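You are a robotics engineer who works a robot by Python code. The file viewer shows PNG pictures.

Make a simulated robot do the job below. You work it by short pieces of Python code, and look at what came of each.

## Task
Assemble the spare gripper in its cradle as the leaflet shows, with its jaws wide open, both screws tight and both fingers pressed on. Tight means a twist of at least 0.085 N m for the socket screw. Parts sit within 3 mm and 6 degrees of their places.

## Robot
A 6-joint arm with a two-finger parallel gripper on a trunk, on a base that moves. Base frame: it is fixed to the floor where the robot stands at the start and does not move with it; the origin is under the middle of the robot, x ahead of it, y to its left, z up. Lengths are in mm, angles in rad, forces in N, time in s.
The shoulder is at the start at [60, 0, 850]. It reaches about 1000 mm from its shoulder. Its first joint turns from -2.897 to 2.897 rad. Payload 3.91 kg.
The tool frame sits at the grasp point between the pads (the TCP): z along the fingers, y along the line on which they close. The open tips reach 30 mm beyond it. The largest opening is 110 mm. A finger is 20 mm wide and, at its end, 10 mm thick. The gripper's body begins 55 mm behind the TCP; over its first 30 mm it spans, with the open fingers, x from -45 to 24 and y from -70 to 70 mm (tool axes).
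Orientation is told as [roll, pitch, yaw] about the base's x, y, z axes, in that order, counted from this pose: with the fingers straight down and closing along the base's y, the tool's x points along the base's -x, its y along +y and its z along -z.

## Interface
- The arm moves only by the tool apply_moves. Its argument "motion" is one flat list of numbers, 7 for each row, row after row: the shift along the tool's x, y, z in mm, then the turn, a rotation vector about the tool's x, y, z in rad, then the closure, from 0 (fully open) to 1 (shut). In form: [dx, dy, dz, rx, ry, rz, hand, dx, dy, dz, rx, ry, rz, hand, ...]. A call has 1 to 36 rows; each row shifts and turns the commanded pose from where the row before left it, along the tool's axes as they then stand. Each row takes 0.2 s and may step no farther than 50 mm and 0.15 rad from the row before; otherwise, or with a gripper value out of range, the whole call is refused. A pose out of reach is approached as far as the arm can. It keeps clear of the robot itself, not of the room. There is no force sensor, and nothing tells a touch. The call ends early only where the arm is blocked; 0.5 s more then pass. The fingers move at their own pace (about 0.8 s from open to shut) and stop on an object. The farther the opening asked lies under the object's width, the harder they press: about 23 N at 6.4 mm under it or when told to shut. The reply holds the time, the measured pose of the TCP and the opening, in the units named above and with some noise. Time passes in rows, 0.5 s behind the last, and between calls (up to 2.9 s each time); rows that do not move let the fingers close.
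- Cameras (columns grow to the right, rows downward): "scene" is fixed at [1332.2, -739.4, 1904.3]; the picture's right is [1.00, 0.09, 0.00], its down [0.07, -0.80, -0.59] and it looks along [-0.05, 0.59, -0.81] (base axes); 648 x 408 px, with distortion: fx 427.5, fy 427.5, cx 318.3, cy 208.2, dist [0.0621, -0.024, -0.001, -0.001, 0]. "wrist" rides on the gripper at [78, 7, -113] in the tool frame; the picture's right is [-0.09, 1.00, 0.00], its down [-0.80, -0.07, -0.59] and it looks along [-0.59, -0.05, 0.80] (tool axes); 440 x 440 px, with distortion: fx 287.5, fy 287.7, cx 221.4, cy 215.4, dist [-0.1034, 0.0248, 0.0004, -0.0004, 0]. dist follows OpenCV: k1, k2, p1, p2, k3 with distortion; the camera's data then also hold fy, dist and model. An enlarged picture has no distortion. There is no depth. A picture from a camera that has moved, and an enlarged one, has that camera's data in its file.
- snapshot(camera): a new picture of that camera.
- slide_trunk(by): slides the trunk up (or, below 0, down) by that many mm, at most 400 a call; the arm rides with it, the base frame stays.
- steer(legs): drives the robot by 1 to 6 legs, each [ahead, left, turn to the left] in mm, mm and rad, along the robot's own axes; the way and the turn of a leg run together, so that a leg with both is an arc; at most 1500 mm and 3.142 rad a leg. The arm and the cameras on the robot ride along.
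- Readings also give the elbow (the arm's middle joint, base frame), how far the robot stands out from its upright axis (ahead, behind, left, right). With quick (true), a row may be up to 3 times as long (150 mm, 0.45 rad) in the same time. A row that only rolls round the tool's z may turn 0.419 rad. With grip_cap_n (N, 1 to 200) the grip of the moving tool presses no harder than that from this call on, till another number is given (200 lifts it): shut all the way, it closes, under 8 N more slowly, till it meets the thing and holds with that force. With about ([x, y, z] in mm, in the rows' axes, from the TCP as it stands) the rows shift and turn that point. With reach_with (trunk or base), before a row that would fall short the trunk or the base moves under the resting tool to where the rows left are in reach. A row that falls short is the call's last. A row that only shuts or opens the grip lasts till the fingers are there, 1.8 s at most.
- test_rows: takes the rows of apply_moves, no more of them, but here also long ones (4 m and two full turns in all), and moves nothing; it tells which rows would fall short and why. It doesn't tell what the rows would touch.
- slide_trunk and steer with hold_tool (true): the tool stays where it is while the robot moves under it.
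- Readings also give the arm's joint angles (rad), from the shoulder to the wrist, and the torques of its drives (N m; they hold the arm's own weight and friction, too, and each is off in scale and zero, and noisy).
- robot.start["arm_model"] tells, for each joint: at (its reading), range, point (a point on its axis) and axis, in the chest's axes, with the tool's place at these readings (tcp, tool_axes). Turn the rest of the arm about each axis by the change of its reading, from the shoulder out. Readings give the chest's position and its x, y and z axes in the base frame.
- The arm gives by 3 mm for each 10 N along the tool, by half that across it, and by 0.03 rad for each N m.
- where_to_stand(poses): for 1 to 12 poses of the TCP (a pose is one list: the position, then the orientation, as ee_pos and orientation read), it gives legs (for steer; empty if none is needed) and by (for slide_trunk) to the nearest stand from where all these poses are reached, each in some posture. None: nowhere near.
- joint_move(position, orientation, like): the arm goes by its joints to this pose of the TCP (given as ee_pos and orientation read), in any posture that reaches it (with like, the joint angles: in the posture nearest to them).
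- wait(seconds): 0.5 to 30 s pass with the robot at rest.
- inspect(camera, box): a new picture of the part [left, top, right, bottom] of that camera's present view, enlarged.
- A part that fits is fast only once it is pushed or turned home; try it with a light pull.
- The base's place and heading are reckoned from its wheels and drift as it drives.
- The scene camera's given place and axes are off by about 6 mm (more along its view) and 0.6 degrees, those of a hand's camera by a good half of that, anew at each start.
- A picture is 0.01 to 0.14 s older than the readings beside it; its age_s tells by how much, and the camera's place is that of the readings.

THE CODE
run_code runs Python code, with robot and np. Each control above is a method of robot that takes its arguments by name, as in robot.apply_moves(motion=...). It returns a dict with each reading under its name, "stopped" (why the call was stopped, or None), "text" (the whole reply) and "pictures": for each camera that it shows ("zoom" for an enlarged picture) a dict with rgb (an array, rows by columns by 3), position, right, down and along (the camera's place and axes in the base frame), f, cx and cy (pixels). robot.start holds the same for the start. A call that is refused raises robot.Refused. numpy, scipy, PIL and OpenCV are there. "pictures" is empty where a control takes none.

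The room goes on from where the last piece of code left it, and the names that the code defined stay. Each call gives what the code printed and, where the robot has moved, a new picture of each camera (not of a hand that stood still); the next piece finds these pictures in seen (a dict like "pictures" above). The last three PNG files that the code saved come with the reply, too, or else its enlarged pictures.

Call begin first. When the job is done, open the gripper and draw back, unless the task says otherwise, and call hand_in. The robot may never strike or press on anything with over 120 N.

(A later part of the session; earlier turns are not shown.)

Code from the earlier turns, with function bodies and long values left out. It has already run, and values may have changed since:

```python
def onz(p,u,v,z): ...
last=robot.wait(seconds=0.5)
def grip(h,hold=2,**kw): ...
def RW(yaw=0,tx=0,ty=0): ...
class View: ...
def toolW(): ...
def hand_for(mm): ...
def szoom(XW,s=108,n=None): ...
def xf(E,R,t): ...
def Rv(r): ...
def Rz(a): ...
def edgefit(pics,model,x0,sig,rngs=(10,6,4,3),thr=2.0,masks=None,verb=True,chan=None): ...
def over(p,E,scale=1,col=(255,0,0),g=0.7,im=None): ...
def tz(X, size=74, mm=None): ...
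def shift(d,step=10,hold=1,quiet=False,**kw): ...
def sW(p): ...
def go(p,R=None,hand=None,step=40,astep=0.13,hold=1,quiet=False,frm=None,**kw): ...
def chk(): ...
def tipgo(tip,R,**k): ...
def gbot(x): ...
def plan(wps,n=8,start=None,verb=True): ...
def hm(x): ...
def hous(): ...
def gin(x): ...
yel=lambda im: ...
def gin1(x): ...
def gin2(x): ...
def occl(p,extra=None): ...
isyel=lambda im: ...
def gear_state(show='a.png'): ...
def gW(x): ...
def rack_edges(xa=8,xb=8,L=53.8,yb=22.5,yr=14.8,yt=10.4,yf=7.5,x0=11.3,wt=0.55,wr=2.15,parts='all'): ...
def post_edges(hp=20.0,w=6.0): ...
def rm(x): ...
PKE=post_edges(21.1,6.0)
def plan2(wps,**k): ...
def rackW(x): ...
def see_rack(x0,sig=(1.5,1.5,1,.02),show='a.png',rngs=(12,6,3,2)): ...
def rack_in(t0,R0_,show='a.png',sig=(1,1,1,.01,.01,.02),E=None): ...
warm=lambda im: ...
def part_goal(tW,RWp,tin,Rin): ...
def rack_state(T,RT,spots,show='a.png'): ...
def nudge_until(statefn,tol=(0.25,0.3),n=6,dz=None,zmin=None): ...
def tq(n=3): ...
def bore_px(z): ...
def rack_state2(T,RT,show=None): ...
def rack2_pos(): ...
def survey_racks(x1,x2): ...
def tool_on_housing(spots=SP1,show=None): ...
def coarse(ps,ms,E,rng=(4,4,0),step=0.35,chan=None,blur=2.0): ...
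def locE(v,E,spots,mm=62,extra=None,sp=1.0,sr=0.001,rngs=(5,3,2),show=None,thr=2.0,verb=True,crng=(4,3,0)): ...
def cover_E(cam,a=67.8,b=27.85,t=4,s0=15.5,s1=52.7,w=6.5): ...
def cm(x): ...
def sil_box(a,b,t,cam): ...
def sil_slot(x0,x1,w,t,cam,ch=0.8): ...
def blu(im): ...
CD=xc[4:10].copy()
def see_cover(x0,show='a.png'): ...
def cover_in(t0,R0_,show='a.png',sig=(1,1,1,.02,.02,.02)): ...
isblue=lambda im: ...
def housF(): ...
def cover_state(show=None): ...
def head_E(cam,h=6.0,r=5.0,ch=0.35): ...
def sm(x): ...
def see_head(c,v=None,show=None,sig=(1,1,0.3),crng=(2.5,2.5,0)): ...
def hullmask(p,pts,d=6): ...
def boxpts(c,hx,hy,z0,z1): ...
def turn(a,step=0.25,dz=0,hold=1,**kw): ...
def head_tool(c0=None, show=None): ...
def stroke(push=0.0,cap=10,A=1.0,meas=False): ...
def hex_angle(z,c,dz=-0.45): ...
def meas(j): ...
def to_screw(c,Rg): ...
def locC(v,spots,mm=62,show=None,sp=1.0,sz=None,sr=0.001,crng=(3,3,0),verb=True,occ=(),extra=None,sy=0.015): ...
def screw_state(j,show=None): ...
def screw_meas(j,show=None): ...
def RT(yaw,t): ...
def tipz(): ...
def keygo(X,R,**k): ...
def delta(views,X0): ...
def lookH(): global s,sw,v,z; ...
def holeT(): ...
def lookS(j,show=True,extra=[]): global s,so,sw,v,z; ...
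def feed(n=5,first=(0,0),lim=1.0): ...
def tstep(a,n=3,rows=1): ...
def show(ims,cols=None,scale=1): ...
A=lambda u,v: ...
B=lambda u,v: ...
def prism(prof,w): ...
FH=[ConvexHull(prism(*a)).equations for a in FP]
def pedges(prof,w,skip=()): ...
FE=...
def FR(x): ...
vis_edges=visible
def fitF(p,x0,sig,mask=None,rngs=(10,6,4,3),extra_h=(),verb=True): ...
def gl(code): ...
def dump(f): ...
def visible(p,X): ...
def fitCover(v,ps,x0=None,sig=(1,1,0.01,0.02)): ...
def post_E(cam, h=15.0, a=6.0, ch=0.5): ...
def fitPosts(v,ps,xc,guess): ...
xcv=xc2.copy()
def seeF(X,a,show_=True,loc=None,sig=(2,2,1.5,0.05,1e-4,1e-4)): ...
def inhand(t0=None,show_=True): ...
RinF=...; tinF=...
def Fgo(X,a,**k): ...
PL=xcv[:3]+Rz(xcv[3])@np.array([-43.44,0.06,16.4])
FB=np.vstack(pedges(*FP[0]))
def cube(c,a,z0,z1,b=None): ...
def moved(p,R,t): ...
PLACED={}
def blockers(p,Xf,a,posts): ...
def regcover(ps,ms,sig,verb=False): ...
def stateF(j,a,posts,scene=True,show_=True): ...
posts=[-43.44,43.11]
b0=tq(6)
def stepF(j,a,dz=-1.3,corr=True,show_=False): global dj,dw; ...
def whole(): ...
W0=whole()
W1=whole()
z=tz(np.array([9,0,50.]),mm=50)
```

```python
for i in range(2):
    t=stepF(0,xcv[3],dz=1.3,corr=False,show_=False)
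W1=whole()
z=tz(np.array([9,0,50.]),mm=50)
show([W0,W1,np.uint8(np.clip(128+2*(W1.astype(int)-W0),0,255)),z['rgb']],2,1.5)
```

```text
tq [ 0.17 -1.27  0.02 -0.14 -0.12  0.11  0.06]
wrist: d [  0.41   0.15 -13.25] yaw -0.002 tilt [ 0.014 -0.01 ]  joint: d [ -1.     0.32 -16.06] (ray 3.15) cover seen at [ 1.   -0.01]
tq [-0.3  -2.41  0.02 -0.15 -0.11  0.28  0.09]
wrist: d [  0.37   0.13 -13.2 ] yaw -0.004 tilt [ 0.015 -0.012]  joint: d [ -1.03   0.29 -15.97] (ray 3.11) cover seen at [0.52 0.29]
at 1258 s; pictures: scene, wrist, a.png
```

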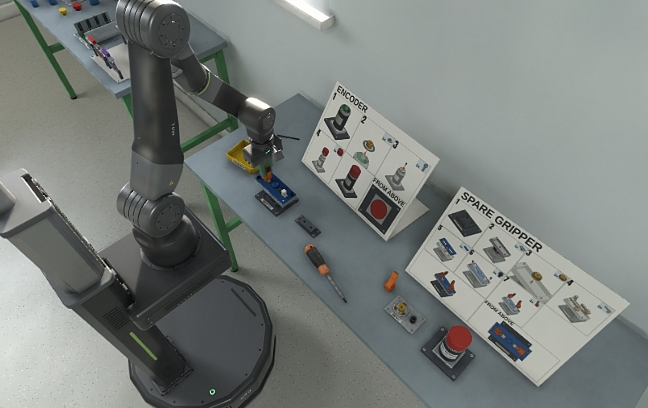

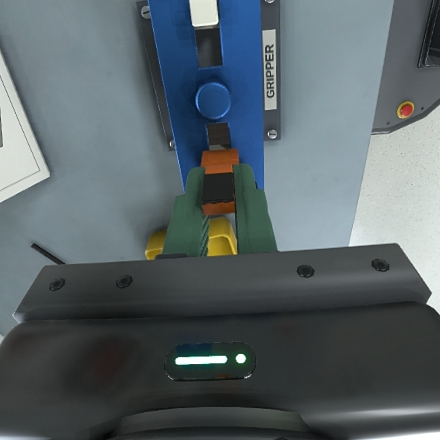

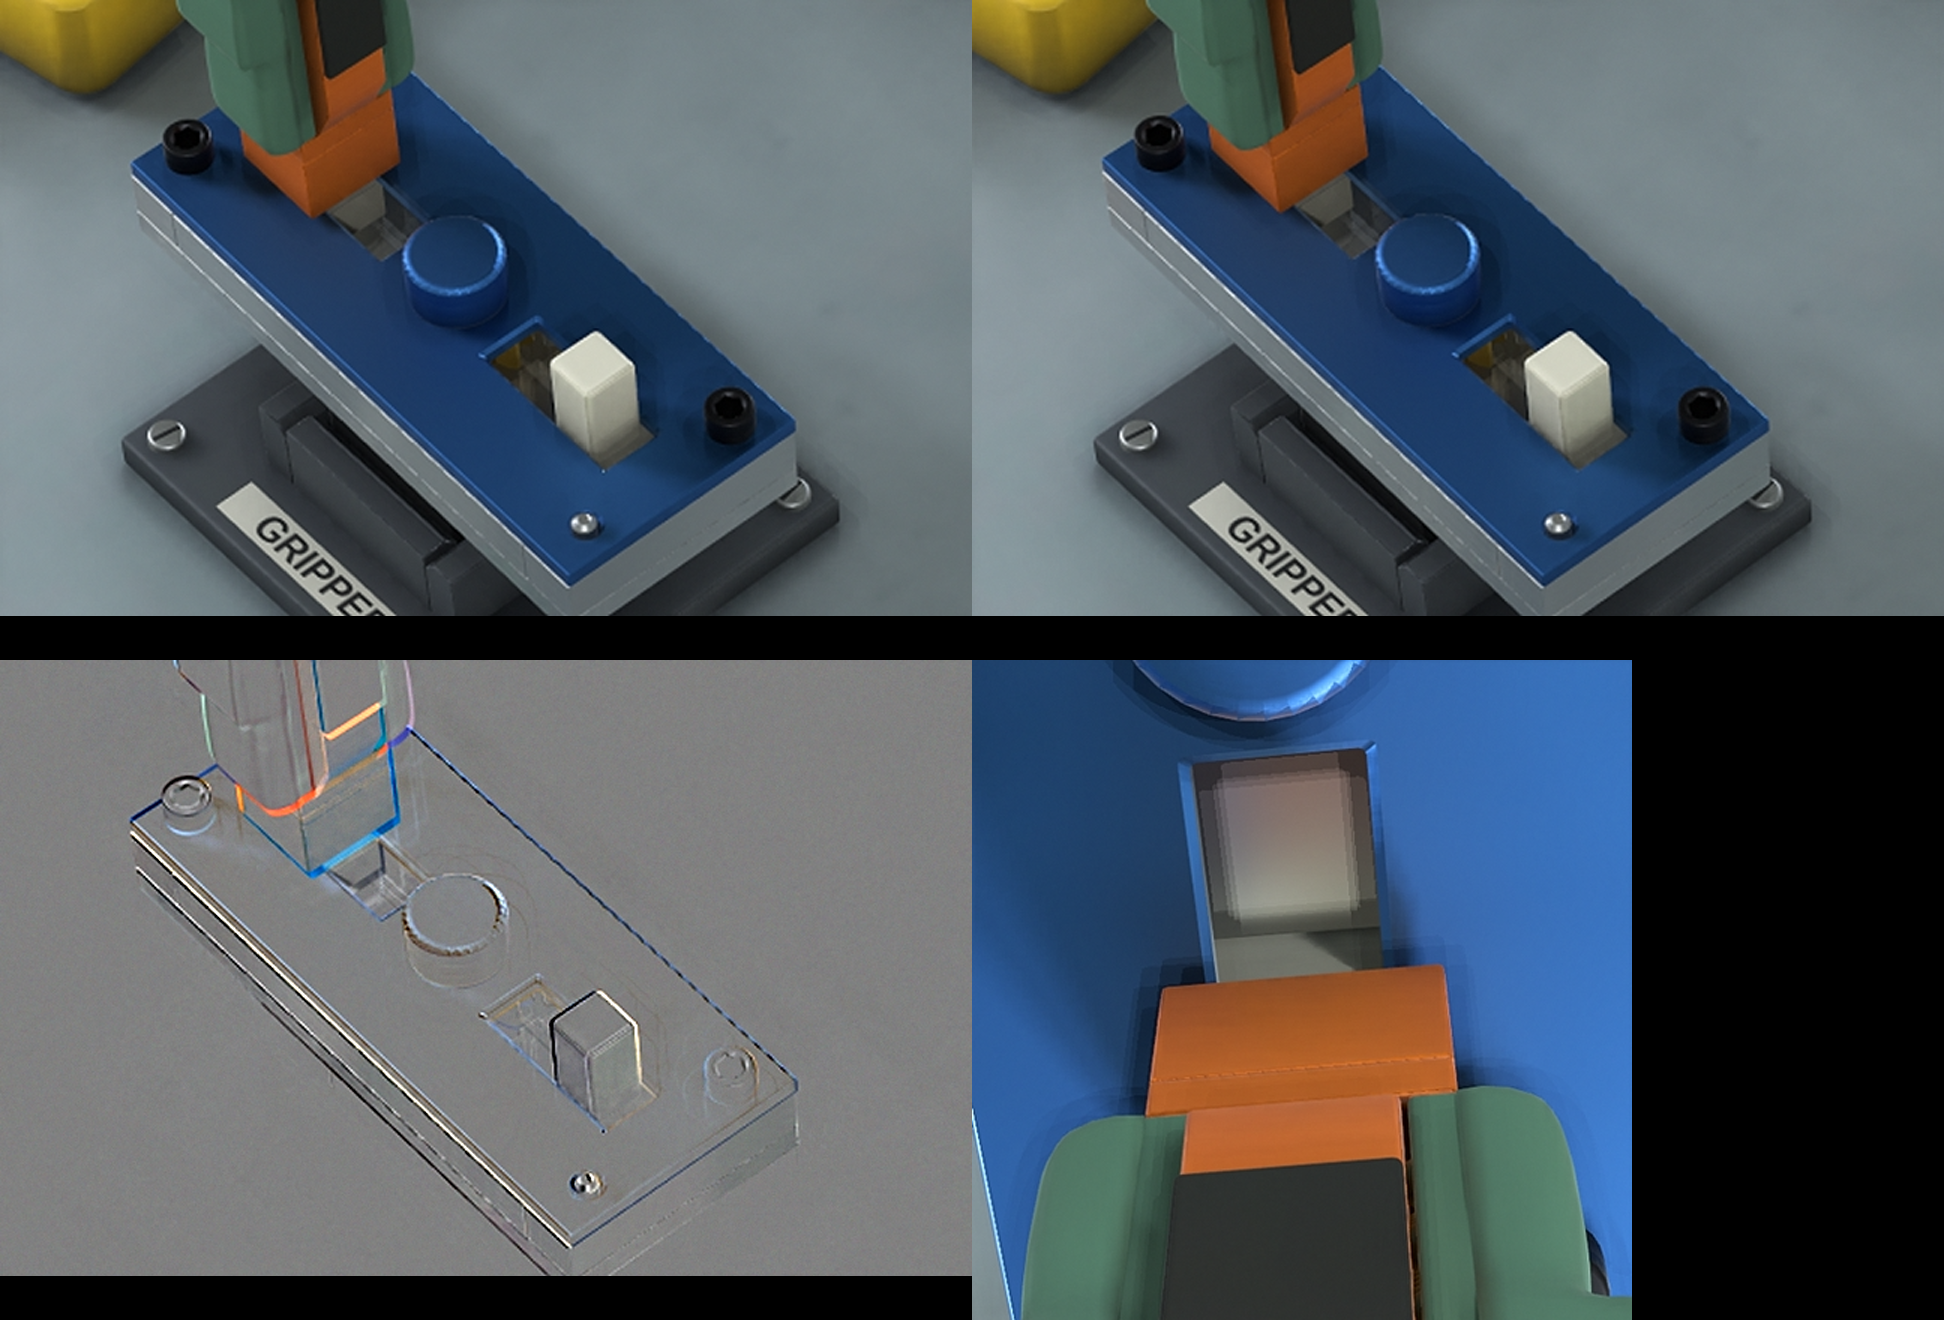

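```python
shift(np.array([0,0,-4.0]),step=1.4,quiet=True); print(tq(2)-b0)
shift(np.array([0,0,-3.9]),step=1.4,quiet=True); print(tq(2)-b0)
dw,dj=stateF(0,xcv[3],posts,show_=False)
shift(np.array([0,0,3.2]),step=1.6,quiet=True); print(tq(2)-b0)
dw,dj=stateF(0,xcv[3],posts,show_=False)
grip(hand_for(22),hold=3); grip(hand_for(36),hold=1)
shift(np.array([0,0,62.]),step=15,quiet=True)
PLACED[0]=(PL+[0,0,-16.0],xcv[3])
W1=whole(); s=szoom(np.array([-40,0,95.]),36)
show([W1,s['rgb']],2,1.5)
```

```text
[ 0.118 -0.25   0.16   0.855  0.135  0.09  -0.008]
[0.743 3.24  0.205 2.95  0.275 0.015 0.027]
wrist: d [  0.98   0.39 -14.06] yaw -0.007 tilt [ 0.01 -0.01]  joint: d [ -0.2    0.54 -16.42] (ray 2.65) cover seen at [ 0.43 -0.24]
[-0.427  0.33  -0.175  1.275  0.215  0.035  0.047]
wrist: d [  0.2    0.37 -13.98] yaw -0.007 tilt [ 0.011 -0.01 ]  joint: d [ -1.     0.52 -16.38] (ray 2.69) cover seen at [ 0.43 -0.23]
at 1266 s; pictures: scene, wrist, a.png
```

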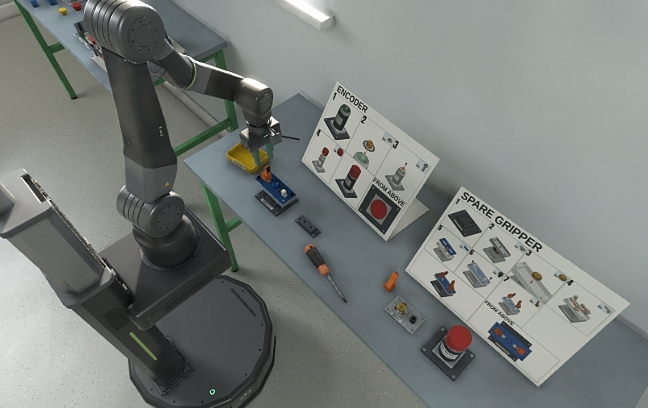

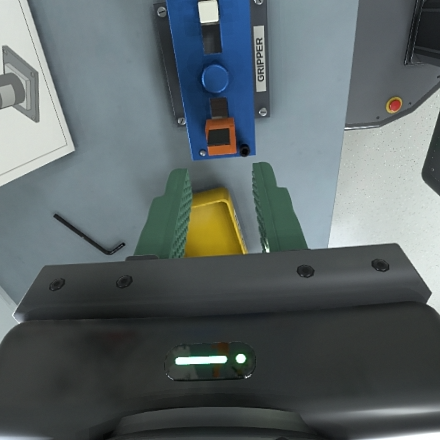

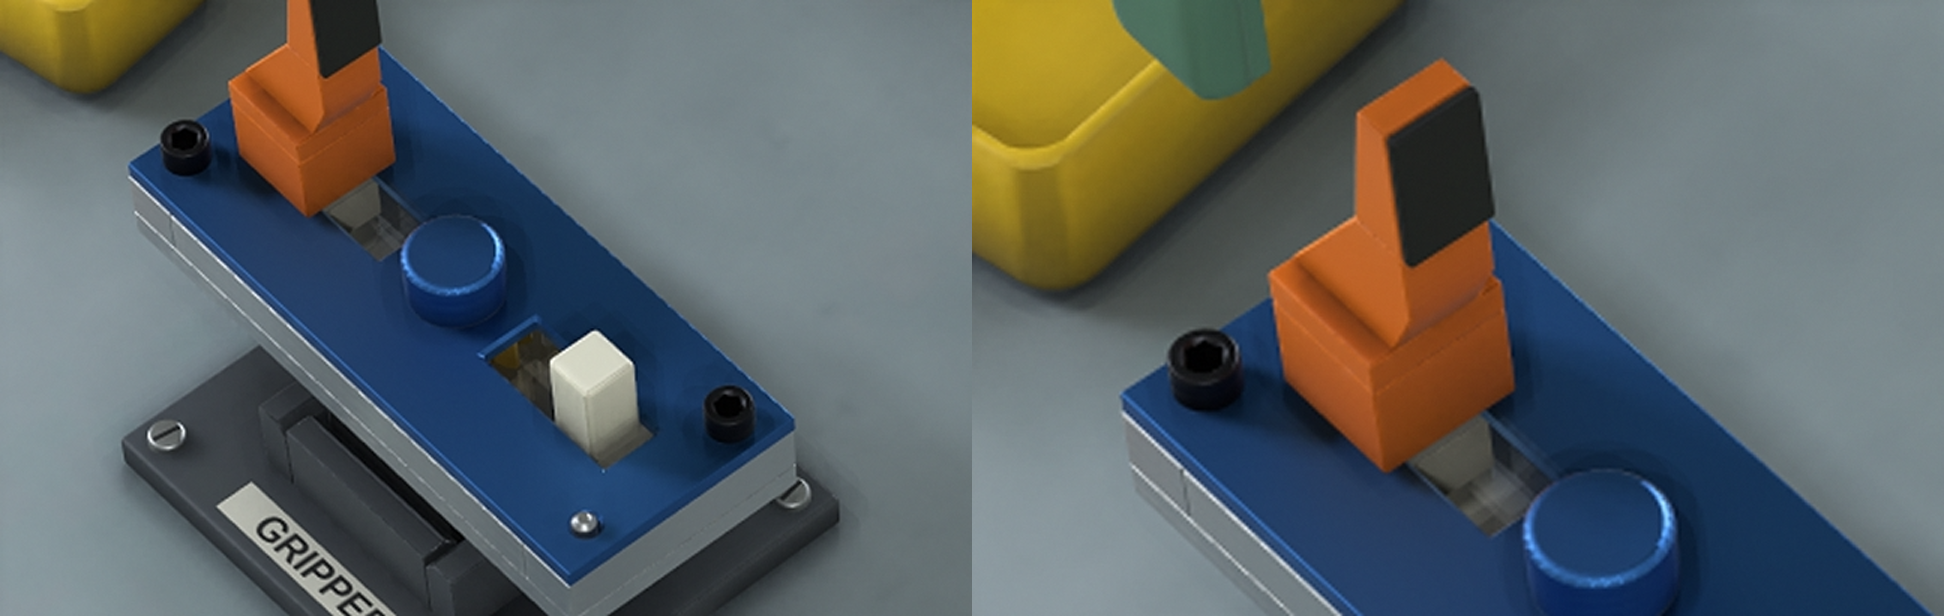

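```python
shift(np.array([0,0,25.]),step=15,quiet=True)
s=szoom(np.array([440,48,30.]),40); s2w=sW(s)
show([s['rgb']],1,2)
print(toolW()[0])
```

```text
[-39.899   1.132 205.963]
at 1267 s; pictures: scene, wrist, a.png
```

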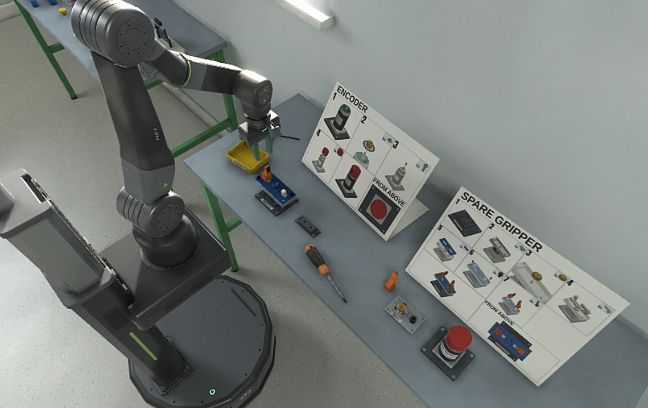

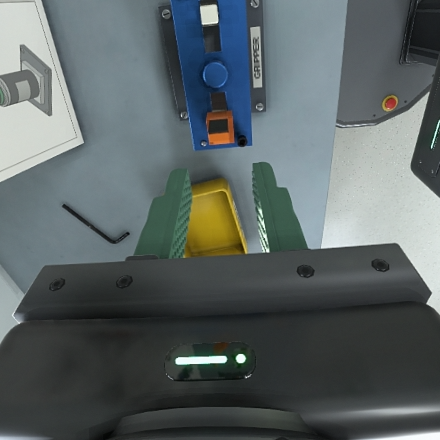

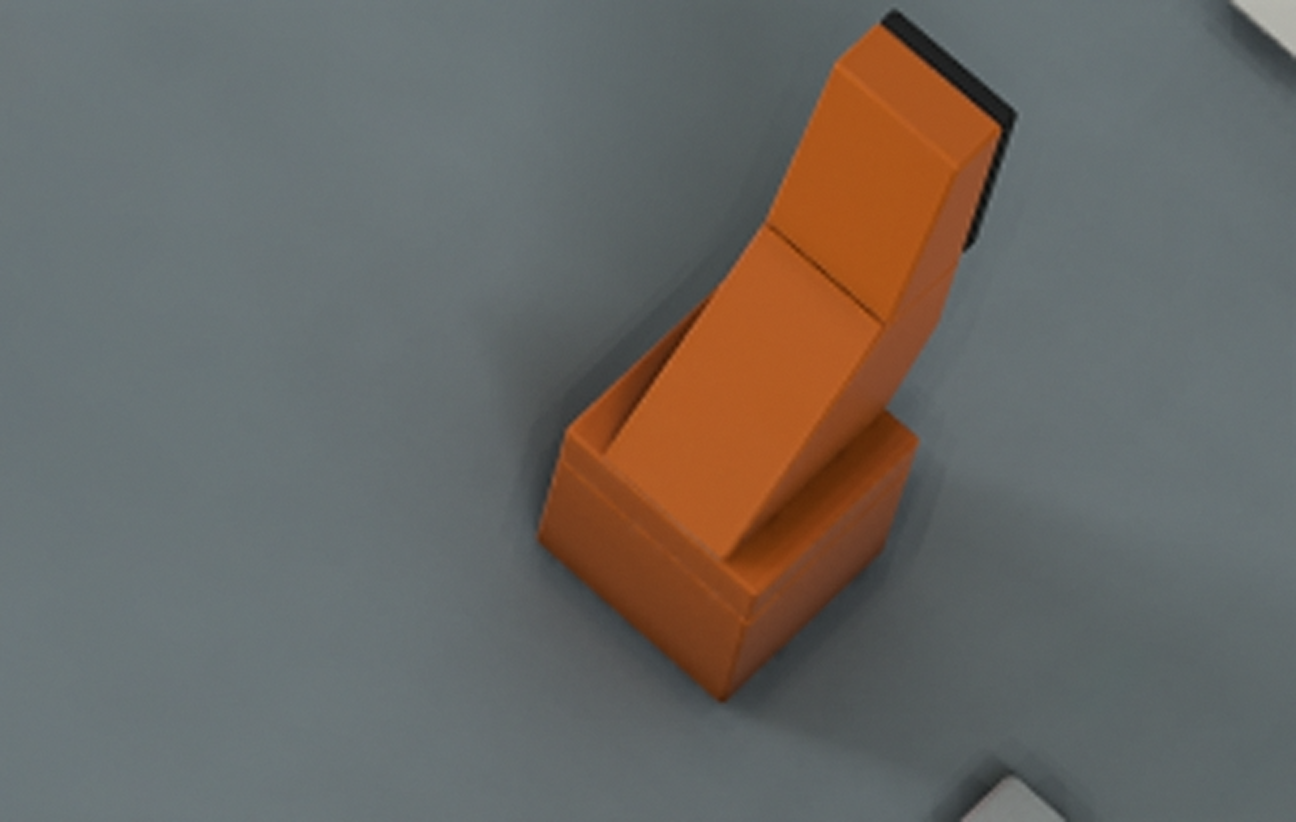

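```python
c=[onz(s2w,u/2,v_/2,-0.5) for u,v_ in [(539,541),(722,701),(884,547)]]; print(c)
XF2=(c[0]+c[2])/2; d1=c[2]-c[1]; d2=c[1]-c[0]
fa2=(np.arctan2(d1[1],d1[0])+np.arctan2(d2[1],d2[0])+np.pi/2)/2; print(XF2,fa2)
Rf2=RW(fa2-np.pi/2)
plan([(np.array([100,-10,185.]),RW(0.8)),(np.r_[XF2[:2],150],Rf2),(np.r_[XF2[:2],23],Rf2)])
tipgo(np.array([100,-10,185.]),RW(0.8),quiet=True,hold=0)
tipgo(np.r_[XF2[0],XF2[1]-10,130],Rf2)
```

```text
[array([446.826,  19.286,  -0.5  ]), array([467.981,  19.588,  -0.5  ]), array([467.895,  41.127,  -0.5  ])]
[457.36   30.206  -0.5  ] 1.5799206191409911
[(187.5, 'fing-L1', 0.0), (120.7, 'fing-L2', 1.0), (57.6, 'fing-L2', 1.0)]
   clear [('fing-L1', 194), ('body-L1', 215), ('wrist-L1', 256), ('fore-L1', 295), ('cam-L1', 310)] tq [-0.54, -11.53, 0.43, -6.48, -0.81, -0.06, -0.22]
t 1272.5 W [456.14  21.55 158.96] yaw,tilt [0.014 0.006 0.002] open 35.4 q [0.822, 0.883, 0.0, 1.114, 0.005, 1.141, -0.834]
   clear [('fing-L2', 117), ('body-L2', 134), ('wrist-L2', 160), ('fore-L2', 162), ('fing-L1', 164)] tq [-0.69, -24.99, 0.4, -8.09, -0.76, 0.06, -0.16]
at 1272 s; pictures: scene, wrist
```

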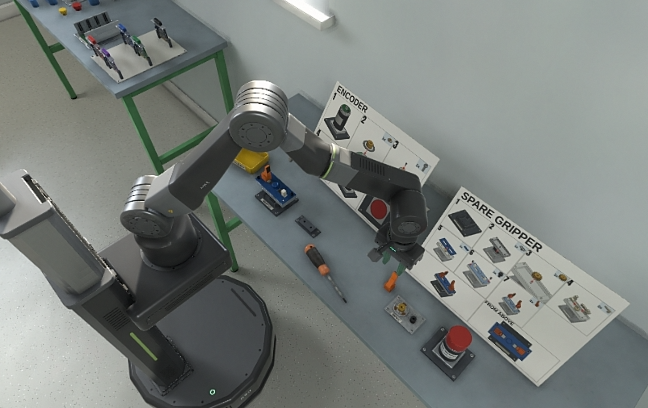

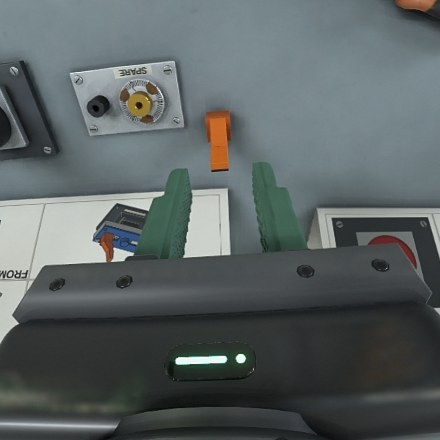

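```python
v=View(); p=v.zoom(XF2+[0,5,30],mm=90)
R0=Rz(fa2); E0=xf(FE[vis_edges(FE,R0.T@(v.o-XF2),FH)],R0,XF2)
d0=coarse([p],[occl(p)],E0,rng=(9,9,0),step=0.5); print(d0)
XF2=XF2+np.array(d0).ravel()[:3]
v,x,tin=seeF(XF2,fa2)
```

```text
[2.  0.5 0. ]
fit [459.104  30.778  -1.054   1.575   0.     -0.   ] sd [0.013 0.075 0.168 0.001 0.    0.   ] n [361] rms 0.44
finger in tool [ -8.17  -3.45 160.06] yaw err -3.132 axis [-0.006  0.002 -1.   ]
at 1272 s; pictures: a.png
```

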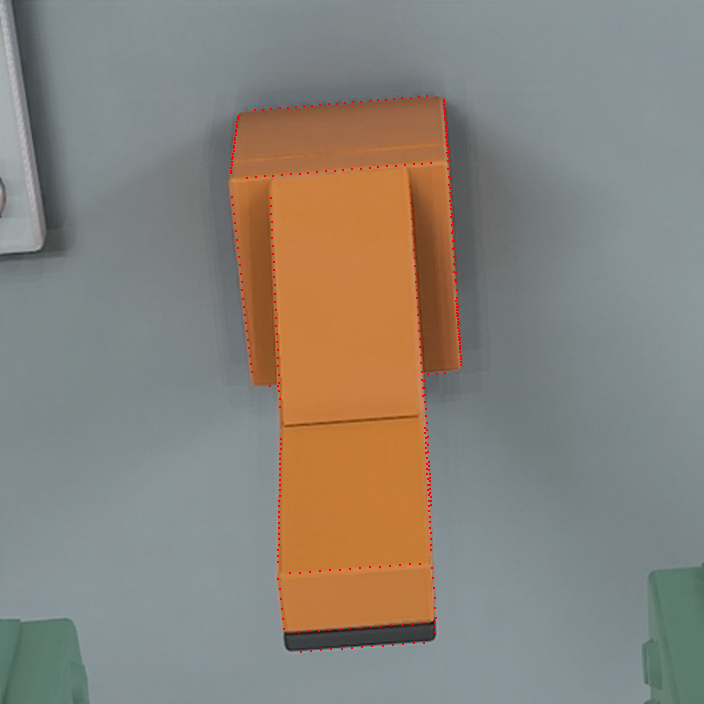

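```python
XF2=np.r_[x[:2],-0.5]; fa2=x[3]; Rf2=RW(fa2-np.pi/2); TINF2=np.array([0.7,-0.3,53.8])
go(XF2-Rf2@TINF2+[0,0,55],Rf2,step=20,quiet=True)
v,x,tin=seeF(XF2,fa2,show_=False)
shift(v.tool()[1]@(tin-TINF2-[0,0,5.5]),step=12,quiet=True)
v,x,tin=seeF(XF2,fa2); print(chk())
```

```text
fit [460.114  29.417  -1.002   1.573   0.     -0.   ] sd [0.013 0.069 0.134 0.001 0.    0.   ] n [322] rms 0.41
finger in tool [  0.02   0.49 109.86] yaw err -3.139 axis [-0.001 -0.003 -1.   ]
fit [459.155  29.717  -0.823   1.575  -0.     -0.   ] sd [0.013 0.063 0.097 0.001 0.    0.   ] n [307] rms 0.41
finger in tool [ 1.88  0.5  59.78] yaw err -3.139 axis [ 0.    -0.003 -1.   ]
   clear [('fing-L2', 58), ('body-L2', 74), ('wrist-L2', 100), ('fore-L2', 104), ('fing-L1', 120)] tq [-0.41, -25.68, 0.58, -7.22, -0.74, -0.07, -0.19]
None
at 1275 s; pictures: scene, wrist, a.png
```

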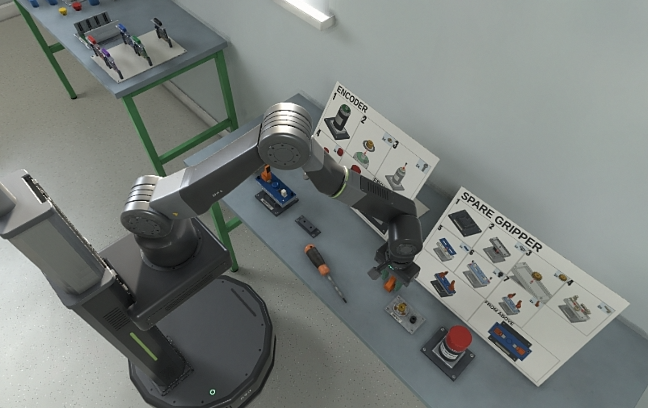

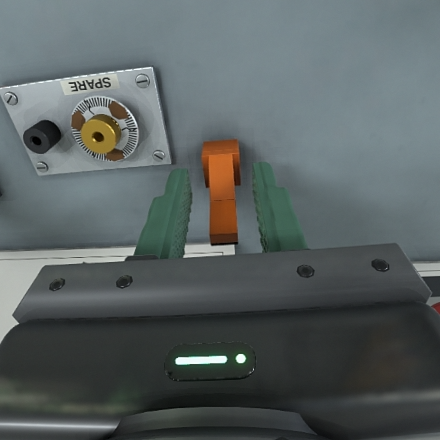

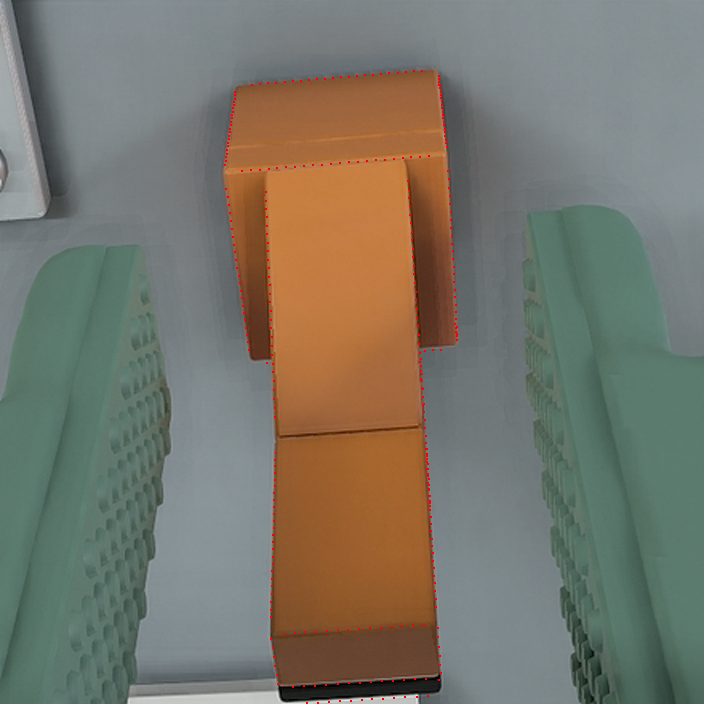

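```python
shift(v.tool()[1]@(tin-TINF2),step=3,quiet=True)
v,x,tin=seeF(XF2,fa2,show_=False)
if tin[2]<53.2:
    shift(v.tool()[1]@np.array([0,tin[1]+0.3,-1.2]),quiet=True); v,x,tin=seeF(XF2,fa2,show_=False)
grip(hand_for(24),hold=2); grip(1.0,hold=4,grip_cap_n=200); print(last['opening'])
def inhand2(t0,show_=True):
    p=tz(np.array([0,0,25.]),mm=75)
    Rb=np.diag([-1,1,-1.])
    E=FE[vis_edges(FE,Rb.T@(np.array(p['position'])-t0),FH)]
    keep=~((np.abs(E[:,1])>6.5)&(E[:,2]>21)&(E[:,2]<50)); E=E[keep]
    m=lambda x: xf(E,Rv(x[3:])@Rb,x[:3])
    x=edgefit([p],m,np.r_[t0,0,0,0],[2,1,2,0.01,0.01,0.01],rngs=(10,6,4,3))
    if show_: show([over(p,m(x),scale=1.8)])
    return x[:3],Rv(x[3:])@Rb
if last['opening']<16:
    shift(np.array([0,0,25.]),step=8,quiet=True)
    tinF1,RinF1=tinF,RinF
    tinF,RinF=inhand2(np.array([tin[0],-0.3,tin[2]]))
```

```text
fit [459.385  27.732  -0.176   1.575  -0.     -0.   ] sd [0.014 0.07  0.116 0.001 0.    0.   ] n [295] rms 0.45
finger in tool [ 0.55 -0.62 53.94] yaw err -3.14 axis [ 0.    -0.003 -1.   ]
13.7
fit [ 0.663  0.044 53.877 -0.009  0.005  0.   ] sd [0.116 0.08  0.295 0.002 0.003 0.005] n [141] rms 0.59
at 1280 s; pictures: scene, wrist, a.png
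```

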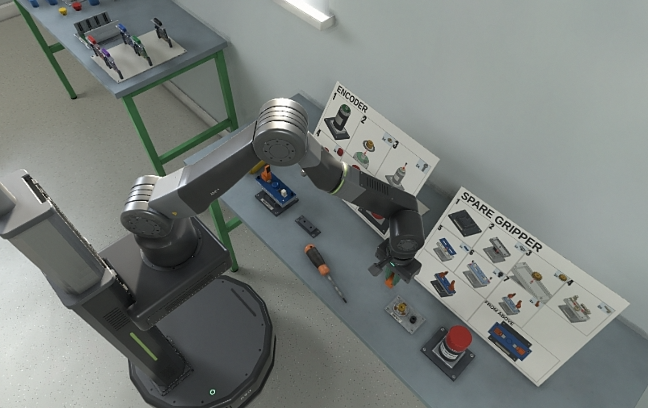

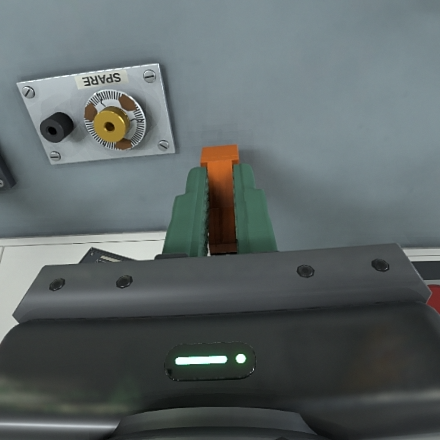

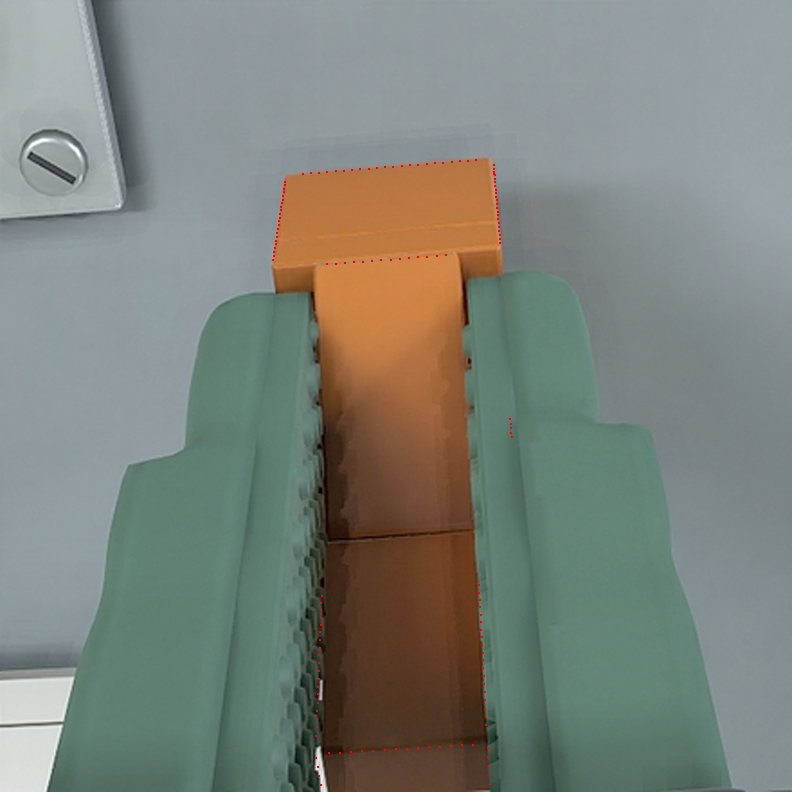

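```python
def Fgo2(X,a,**k):
    R=RW(a-np.pi/2); return go(np.array(X,float)-R@tinF,R,**k)
shift(np.array([0,-15,95.]),step=25,quiet=True,hold=0)
Fgo2([250,-10,130],2.4,quiet=True,hold=0)
Fgo2([75,-1,125],np.pi+xcv[3],quiet=True)
# cover and post from the scene camera
s=sW(szoom(np.array([35,0,70.]),30)); m=blockers(s,toolW()[0]+toolW()[1]@tinF,np.pi,posts)
Rs_,ts_,xs=regcover([s],[m],(2,2,0.01,0.01,1e-4,1e-4)); q2=moved(s,Rs_,ts_); print(xs)
class _V: pass
vv=_V(); vv.o=np.array(q2['position'])
pp,ims=fitPosts(vv,[q2],xcv,[43.8])
show(ims,1,1.5)
```

```text
[ 0.222  0.238 64.6   -0.01  -0.    -0.   ]
posts in cover frame [[42.25, -0.04, 16.48]]
at 1286 s; pictures: scene, wrist, a.png
```

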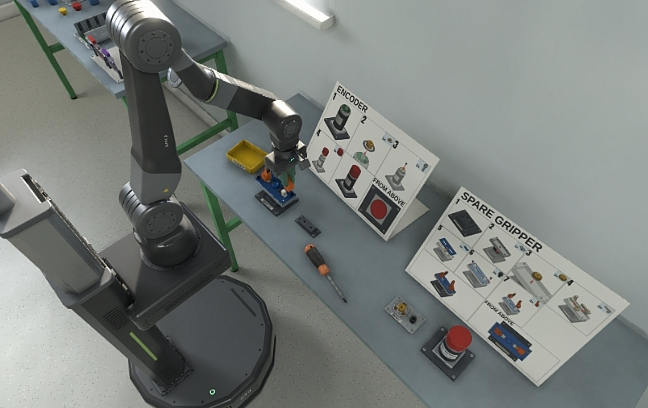

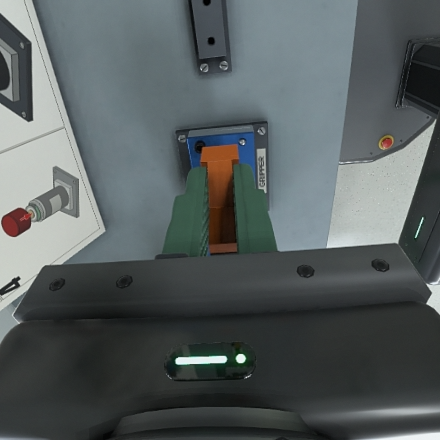

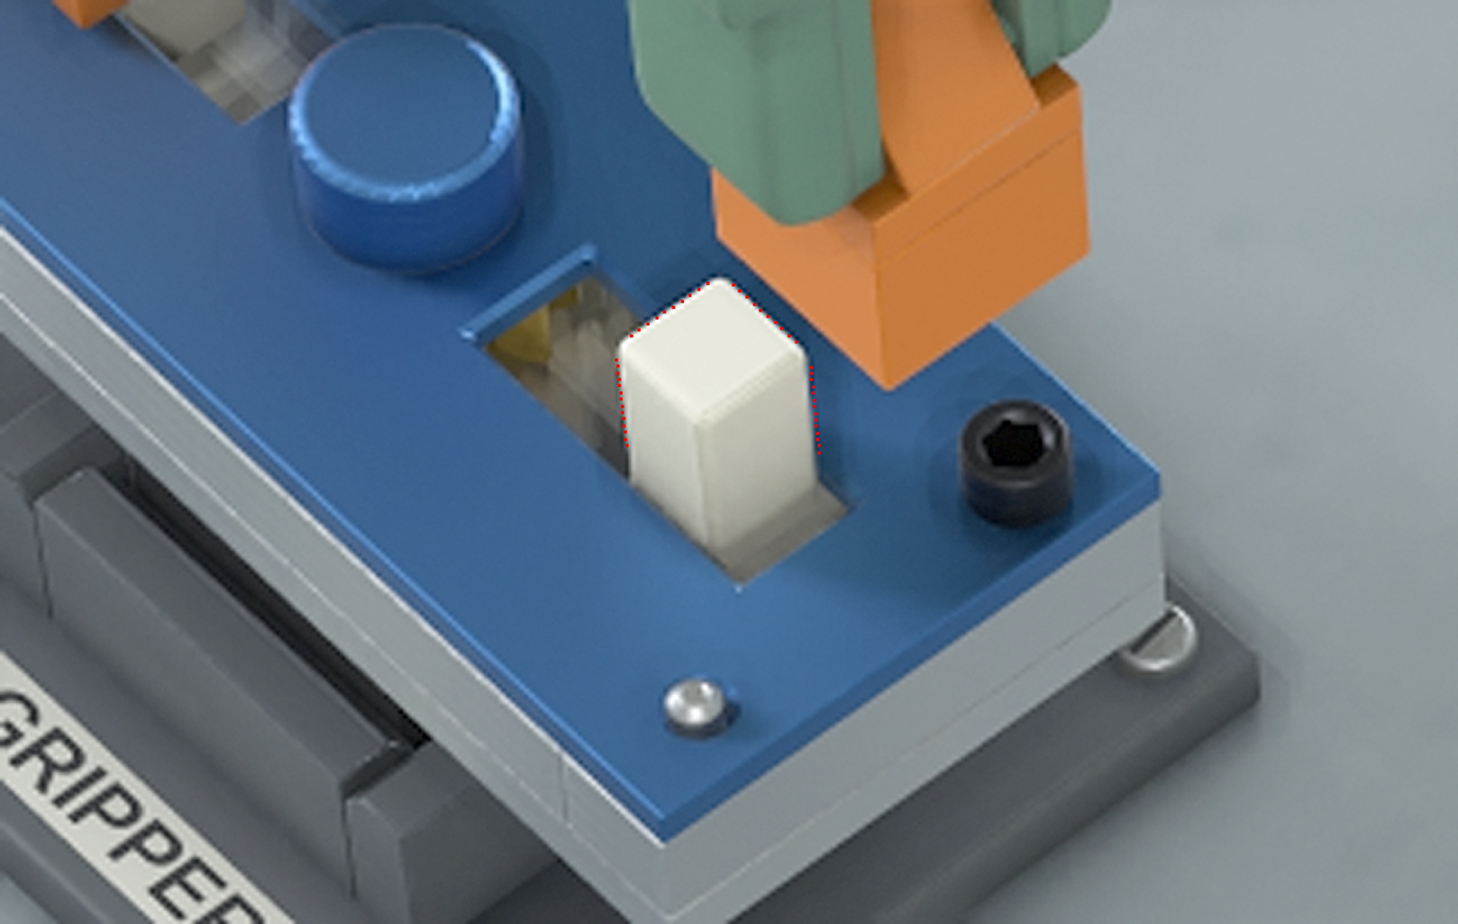

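```python
posts=[-44.2,42.6]
aR=np.pi-0.012
PR=xcv[:3]+Rz(-0.012)@np.array([42.6,0,16.4])
Fgo2(PR+[0,0,36],aR,quiet=True,step=15); Fgo2(PR+[0,0,19],aR,quiet=True,step=8)
def stateF(j,a,posts,scene=True,show_=True,spots=None):
    sg=-1 if j==0 else 1
    v=View(); pt,Rt=v.tool(); Xf=pt+Rt@tinF
    P=xcv[:3]+Rz(xcv[3])@np.array([posts[j],0.0,16.4])
    p1=v.zoom(np.r_[Xf[:2],70]+[5,0,0],mm=72); ps=[p1]
    if j==0: ps.append(v.zoom(np.array([sg*5,0,65.]),mm=72))
    ms=[blockers(p,Xf,a,posts) for p in ps]
    R,t,x=regcover(ps,ms,(2,2,1.5,0.015,0.002,0.002))
    Xw=R@Xf+t; Rf=R@Rt@RinF; q1=moved(p1,R,t)
    out='wrist: d %s yaw %.3f tilt %s'%(np.round(Xw-P,2),(np.arctan2(Rf[1,0],Rf[0,0])-xcv[3]-np.pi*j+np.pi)%(2*np.pi)-np.pi,np.round(Rf[:2,2],3))
    Ec=lambda q: xf(cover_E(Rz(-xcv[3])@(np.array(q['position'])-xcv[:3]),*CD),Rz(xcv[3]),xcv[:3])
    Eb=lambda q,X: xf(FB[vis_edges(FB,Rf.T@(np.array(q['position'])-X),FH)&(FB[:,2]<20)],Rf,X)
    Ep=xf(PKE,Rz(xcv[3]),P-[0,0,21.1])
    ims=[over(q1,np.vstack([Ec(q1),Eb(q1,Xw),Ep]),scale=1.6)]; Xj=Xw
    if scene:
        s=sW(szoom(np.r_[Xf[:2],75],24)); m=blockers(s,Xw,a,posts)
        Rs_,ts_,xs=regcover([s],[m],(2,2,0.01,0.01,1e-4,1e-4)); q2=moved(s,Rs_,ts_)
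        ray=Xw-np.array(q1['position']); ray/=np.linalg.norm(ray); e1=np.cross(ray,[0,0,1.]); e1/=np.linalg.norm(e1); e2=np.cross(ray,e1)
        E0=Eb(q2,Xw); mm_=lambda y: xf(E0,np.eye(3),y[0]*ray+y[1]*e1+y[2]*e2)
        y=edgefit([q2],mm_,np.zeros(3),[2,0.02,0.02],rngs=(6,4,3),masks=[occl(q2)],verb=False)
        Xj=Xw+y[0]*ray
        out+='  joint: d %s (ray %.2f) cover seen at %s'%(np.round(Xj-P,2),y[0],np.round(xs[[0,1,3]],3))
        ims.append(over(q2,np.vstack([Ec(q2),mm_(y),Ep]),scale=1.6))
    print(out)
    if show_: show(ims)
    return Xw-P,Xj-P
dw,dj=stateF(1,aR,posts)
```

```text
wrist: d [-1.25 -0.11 20.6 ] yaw 0.005 tilt [-0.006  0.011]  joint: d [-1.95 -0.04 19.15] (ray 1.61) cover seen at [ 0.218  0.26  -0.01 ]
at 1288 s; pictures: scene, wrist, a.png
```

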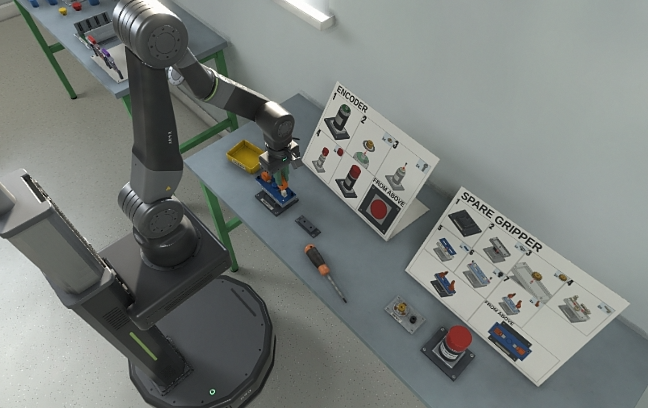

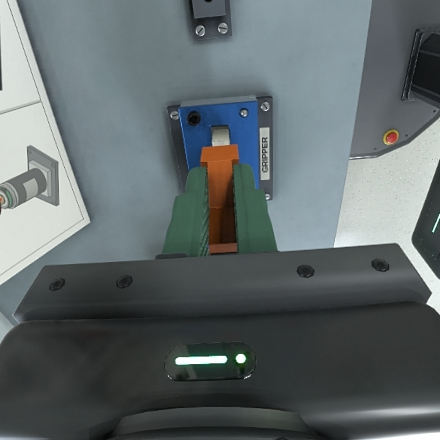

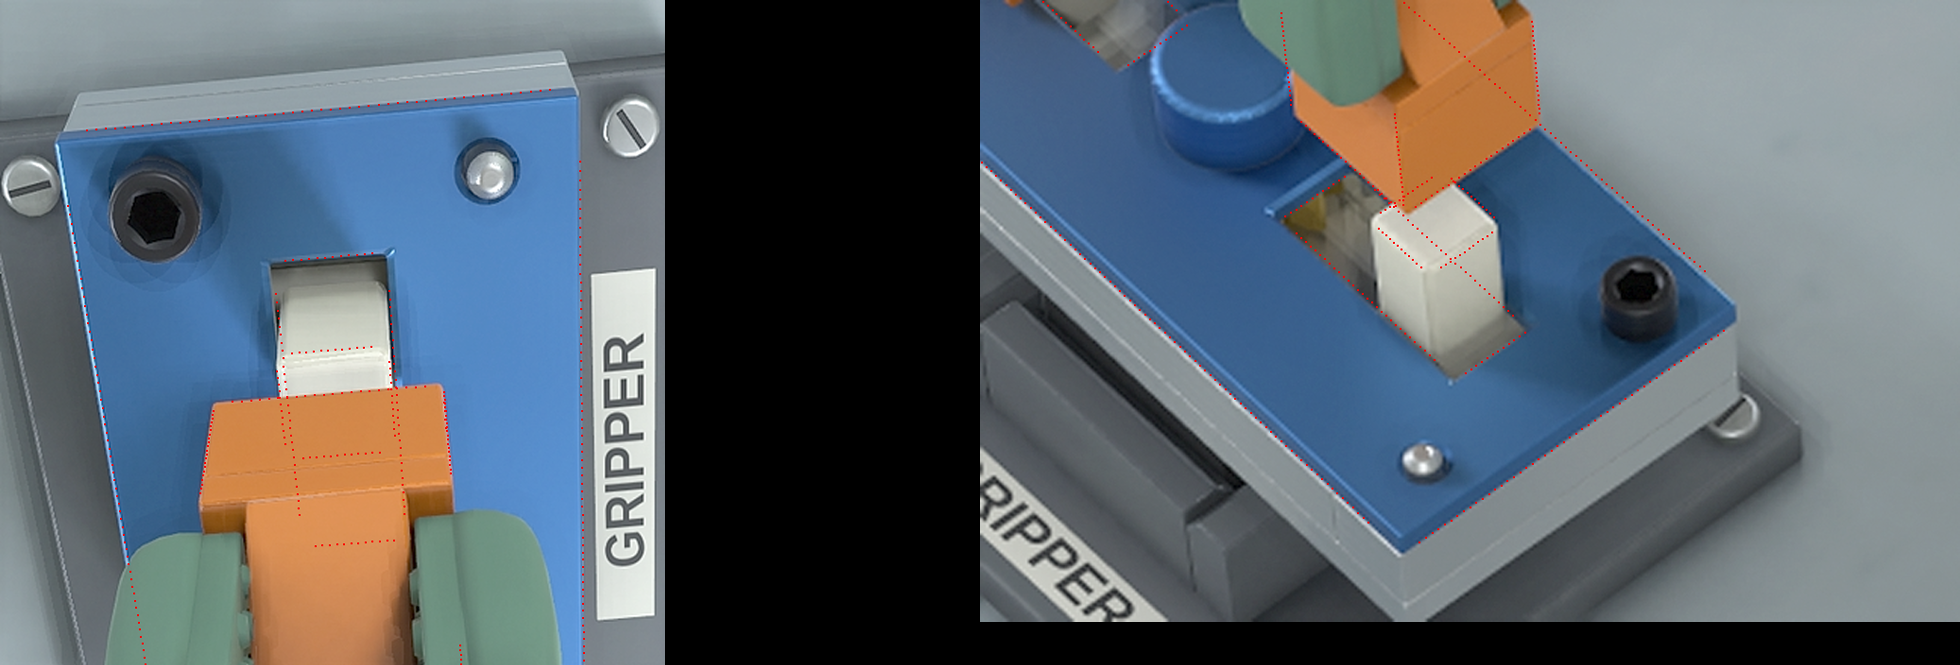

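```python
posts=[-44.2,42.35]; dj=dj+[0.25,0,0]
shift(-dj+[0,0,3.8],step=5,quiet=True)
b0=tq(6); print(b0)
dw,dj=stateF(1,aR,posts,show_=False)
shift(np.array([-dj[0],-dj[1],-1.3]),quiet=True)
dw,dj=stateF(1,aR,posts,show_=False)
for i in range(5):
    t=stepF(1,aR,show_=True)
    if t[1]>0.9: break
```

```text
[ -0.24  -13.577   0.273  -5.16   -0.562   0.002  -0.203]
wrist: d [ 1.54 -0.88  5.61] yaw 0.006 tilt [-0.006  0.012]  joint: d [ 1.06 -0.83  4.63] (ray 1.09) cover seen at [ 0.213  0.258 -0.011]
wrist: d [-0.45 -0.18  4.1 ] yaw 0.006 tilt [-0.005  0.012]  joint: d [-0.9  -0.14  3.17] (ray 1.03) cover seen at [ 0.202  0.263 -0.01 ]
tq [-0.16 -0.44  0.12  0.   -0.01 -0.03  0.05]
wrist: d [ 0.38 -0.19  2.53] yaw 0.005 tilt [-0.006  0.012]  joint: d [-0.11 -0.14  1.52] (ray 1.13) cover seen at [ 0.214  0.257 -0.011]
tq [ 0.02 -0.43 -0.12  0.13  0.01 -0.03  0.01]
wrist: d [0.49 0.54 1.05] yaw 0.006 tilt [-0.006  0.012]  joint: d [-0.04  0.59 -0.05] (ray 1.21) cover seen at [ 0.214  0.258 -0.011]
tq [ 0.09 -0.31  0.    0.11 -0.02  0.02  0.03]
wrist: d [ 0.58 -0.25 -0.33] yaw 0.005 tilt [-0.004  0.011]  joint: d [ 0.11 -0.2  -1.32] (ray 1.10) cover seen at [ 0.223  0.269 -0.01 ]
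tq [-0.07 -0.45 -0.09  0.42 -0.02 -0.04  0.05]
wrist: d [ 0.03 -0.25 -1.83] yaw 0.005 tilt [-0.005  0.012]  joint: d [-0.47 -0.2  -2.87] (ray 1.16) cover seen at [ 0.216  0.271 -0.01 ]
tq [-0.17 -0.3  -0.11  0.07 -0.   -0.04  0.05]
wrist: d [ 0.92 -0.28 -2.26] yaw 0.006 tilt [-0.005  0.011]  joint: d [ 0.42 -0.23 -3.3 ] (ray 1.15) cover seen at [ 0.218  0.27  -0.011]
at 1300 s; pictures: scene, wrist, a.png
```

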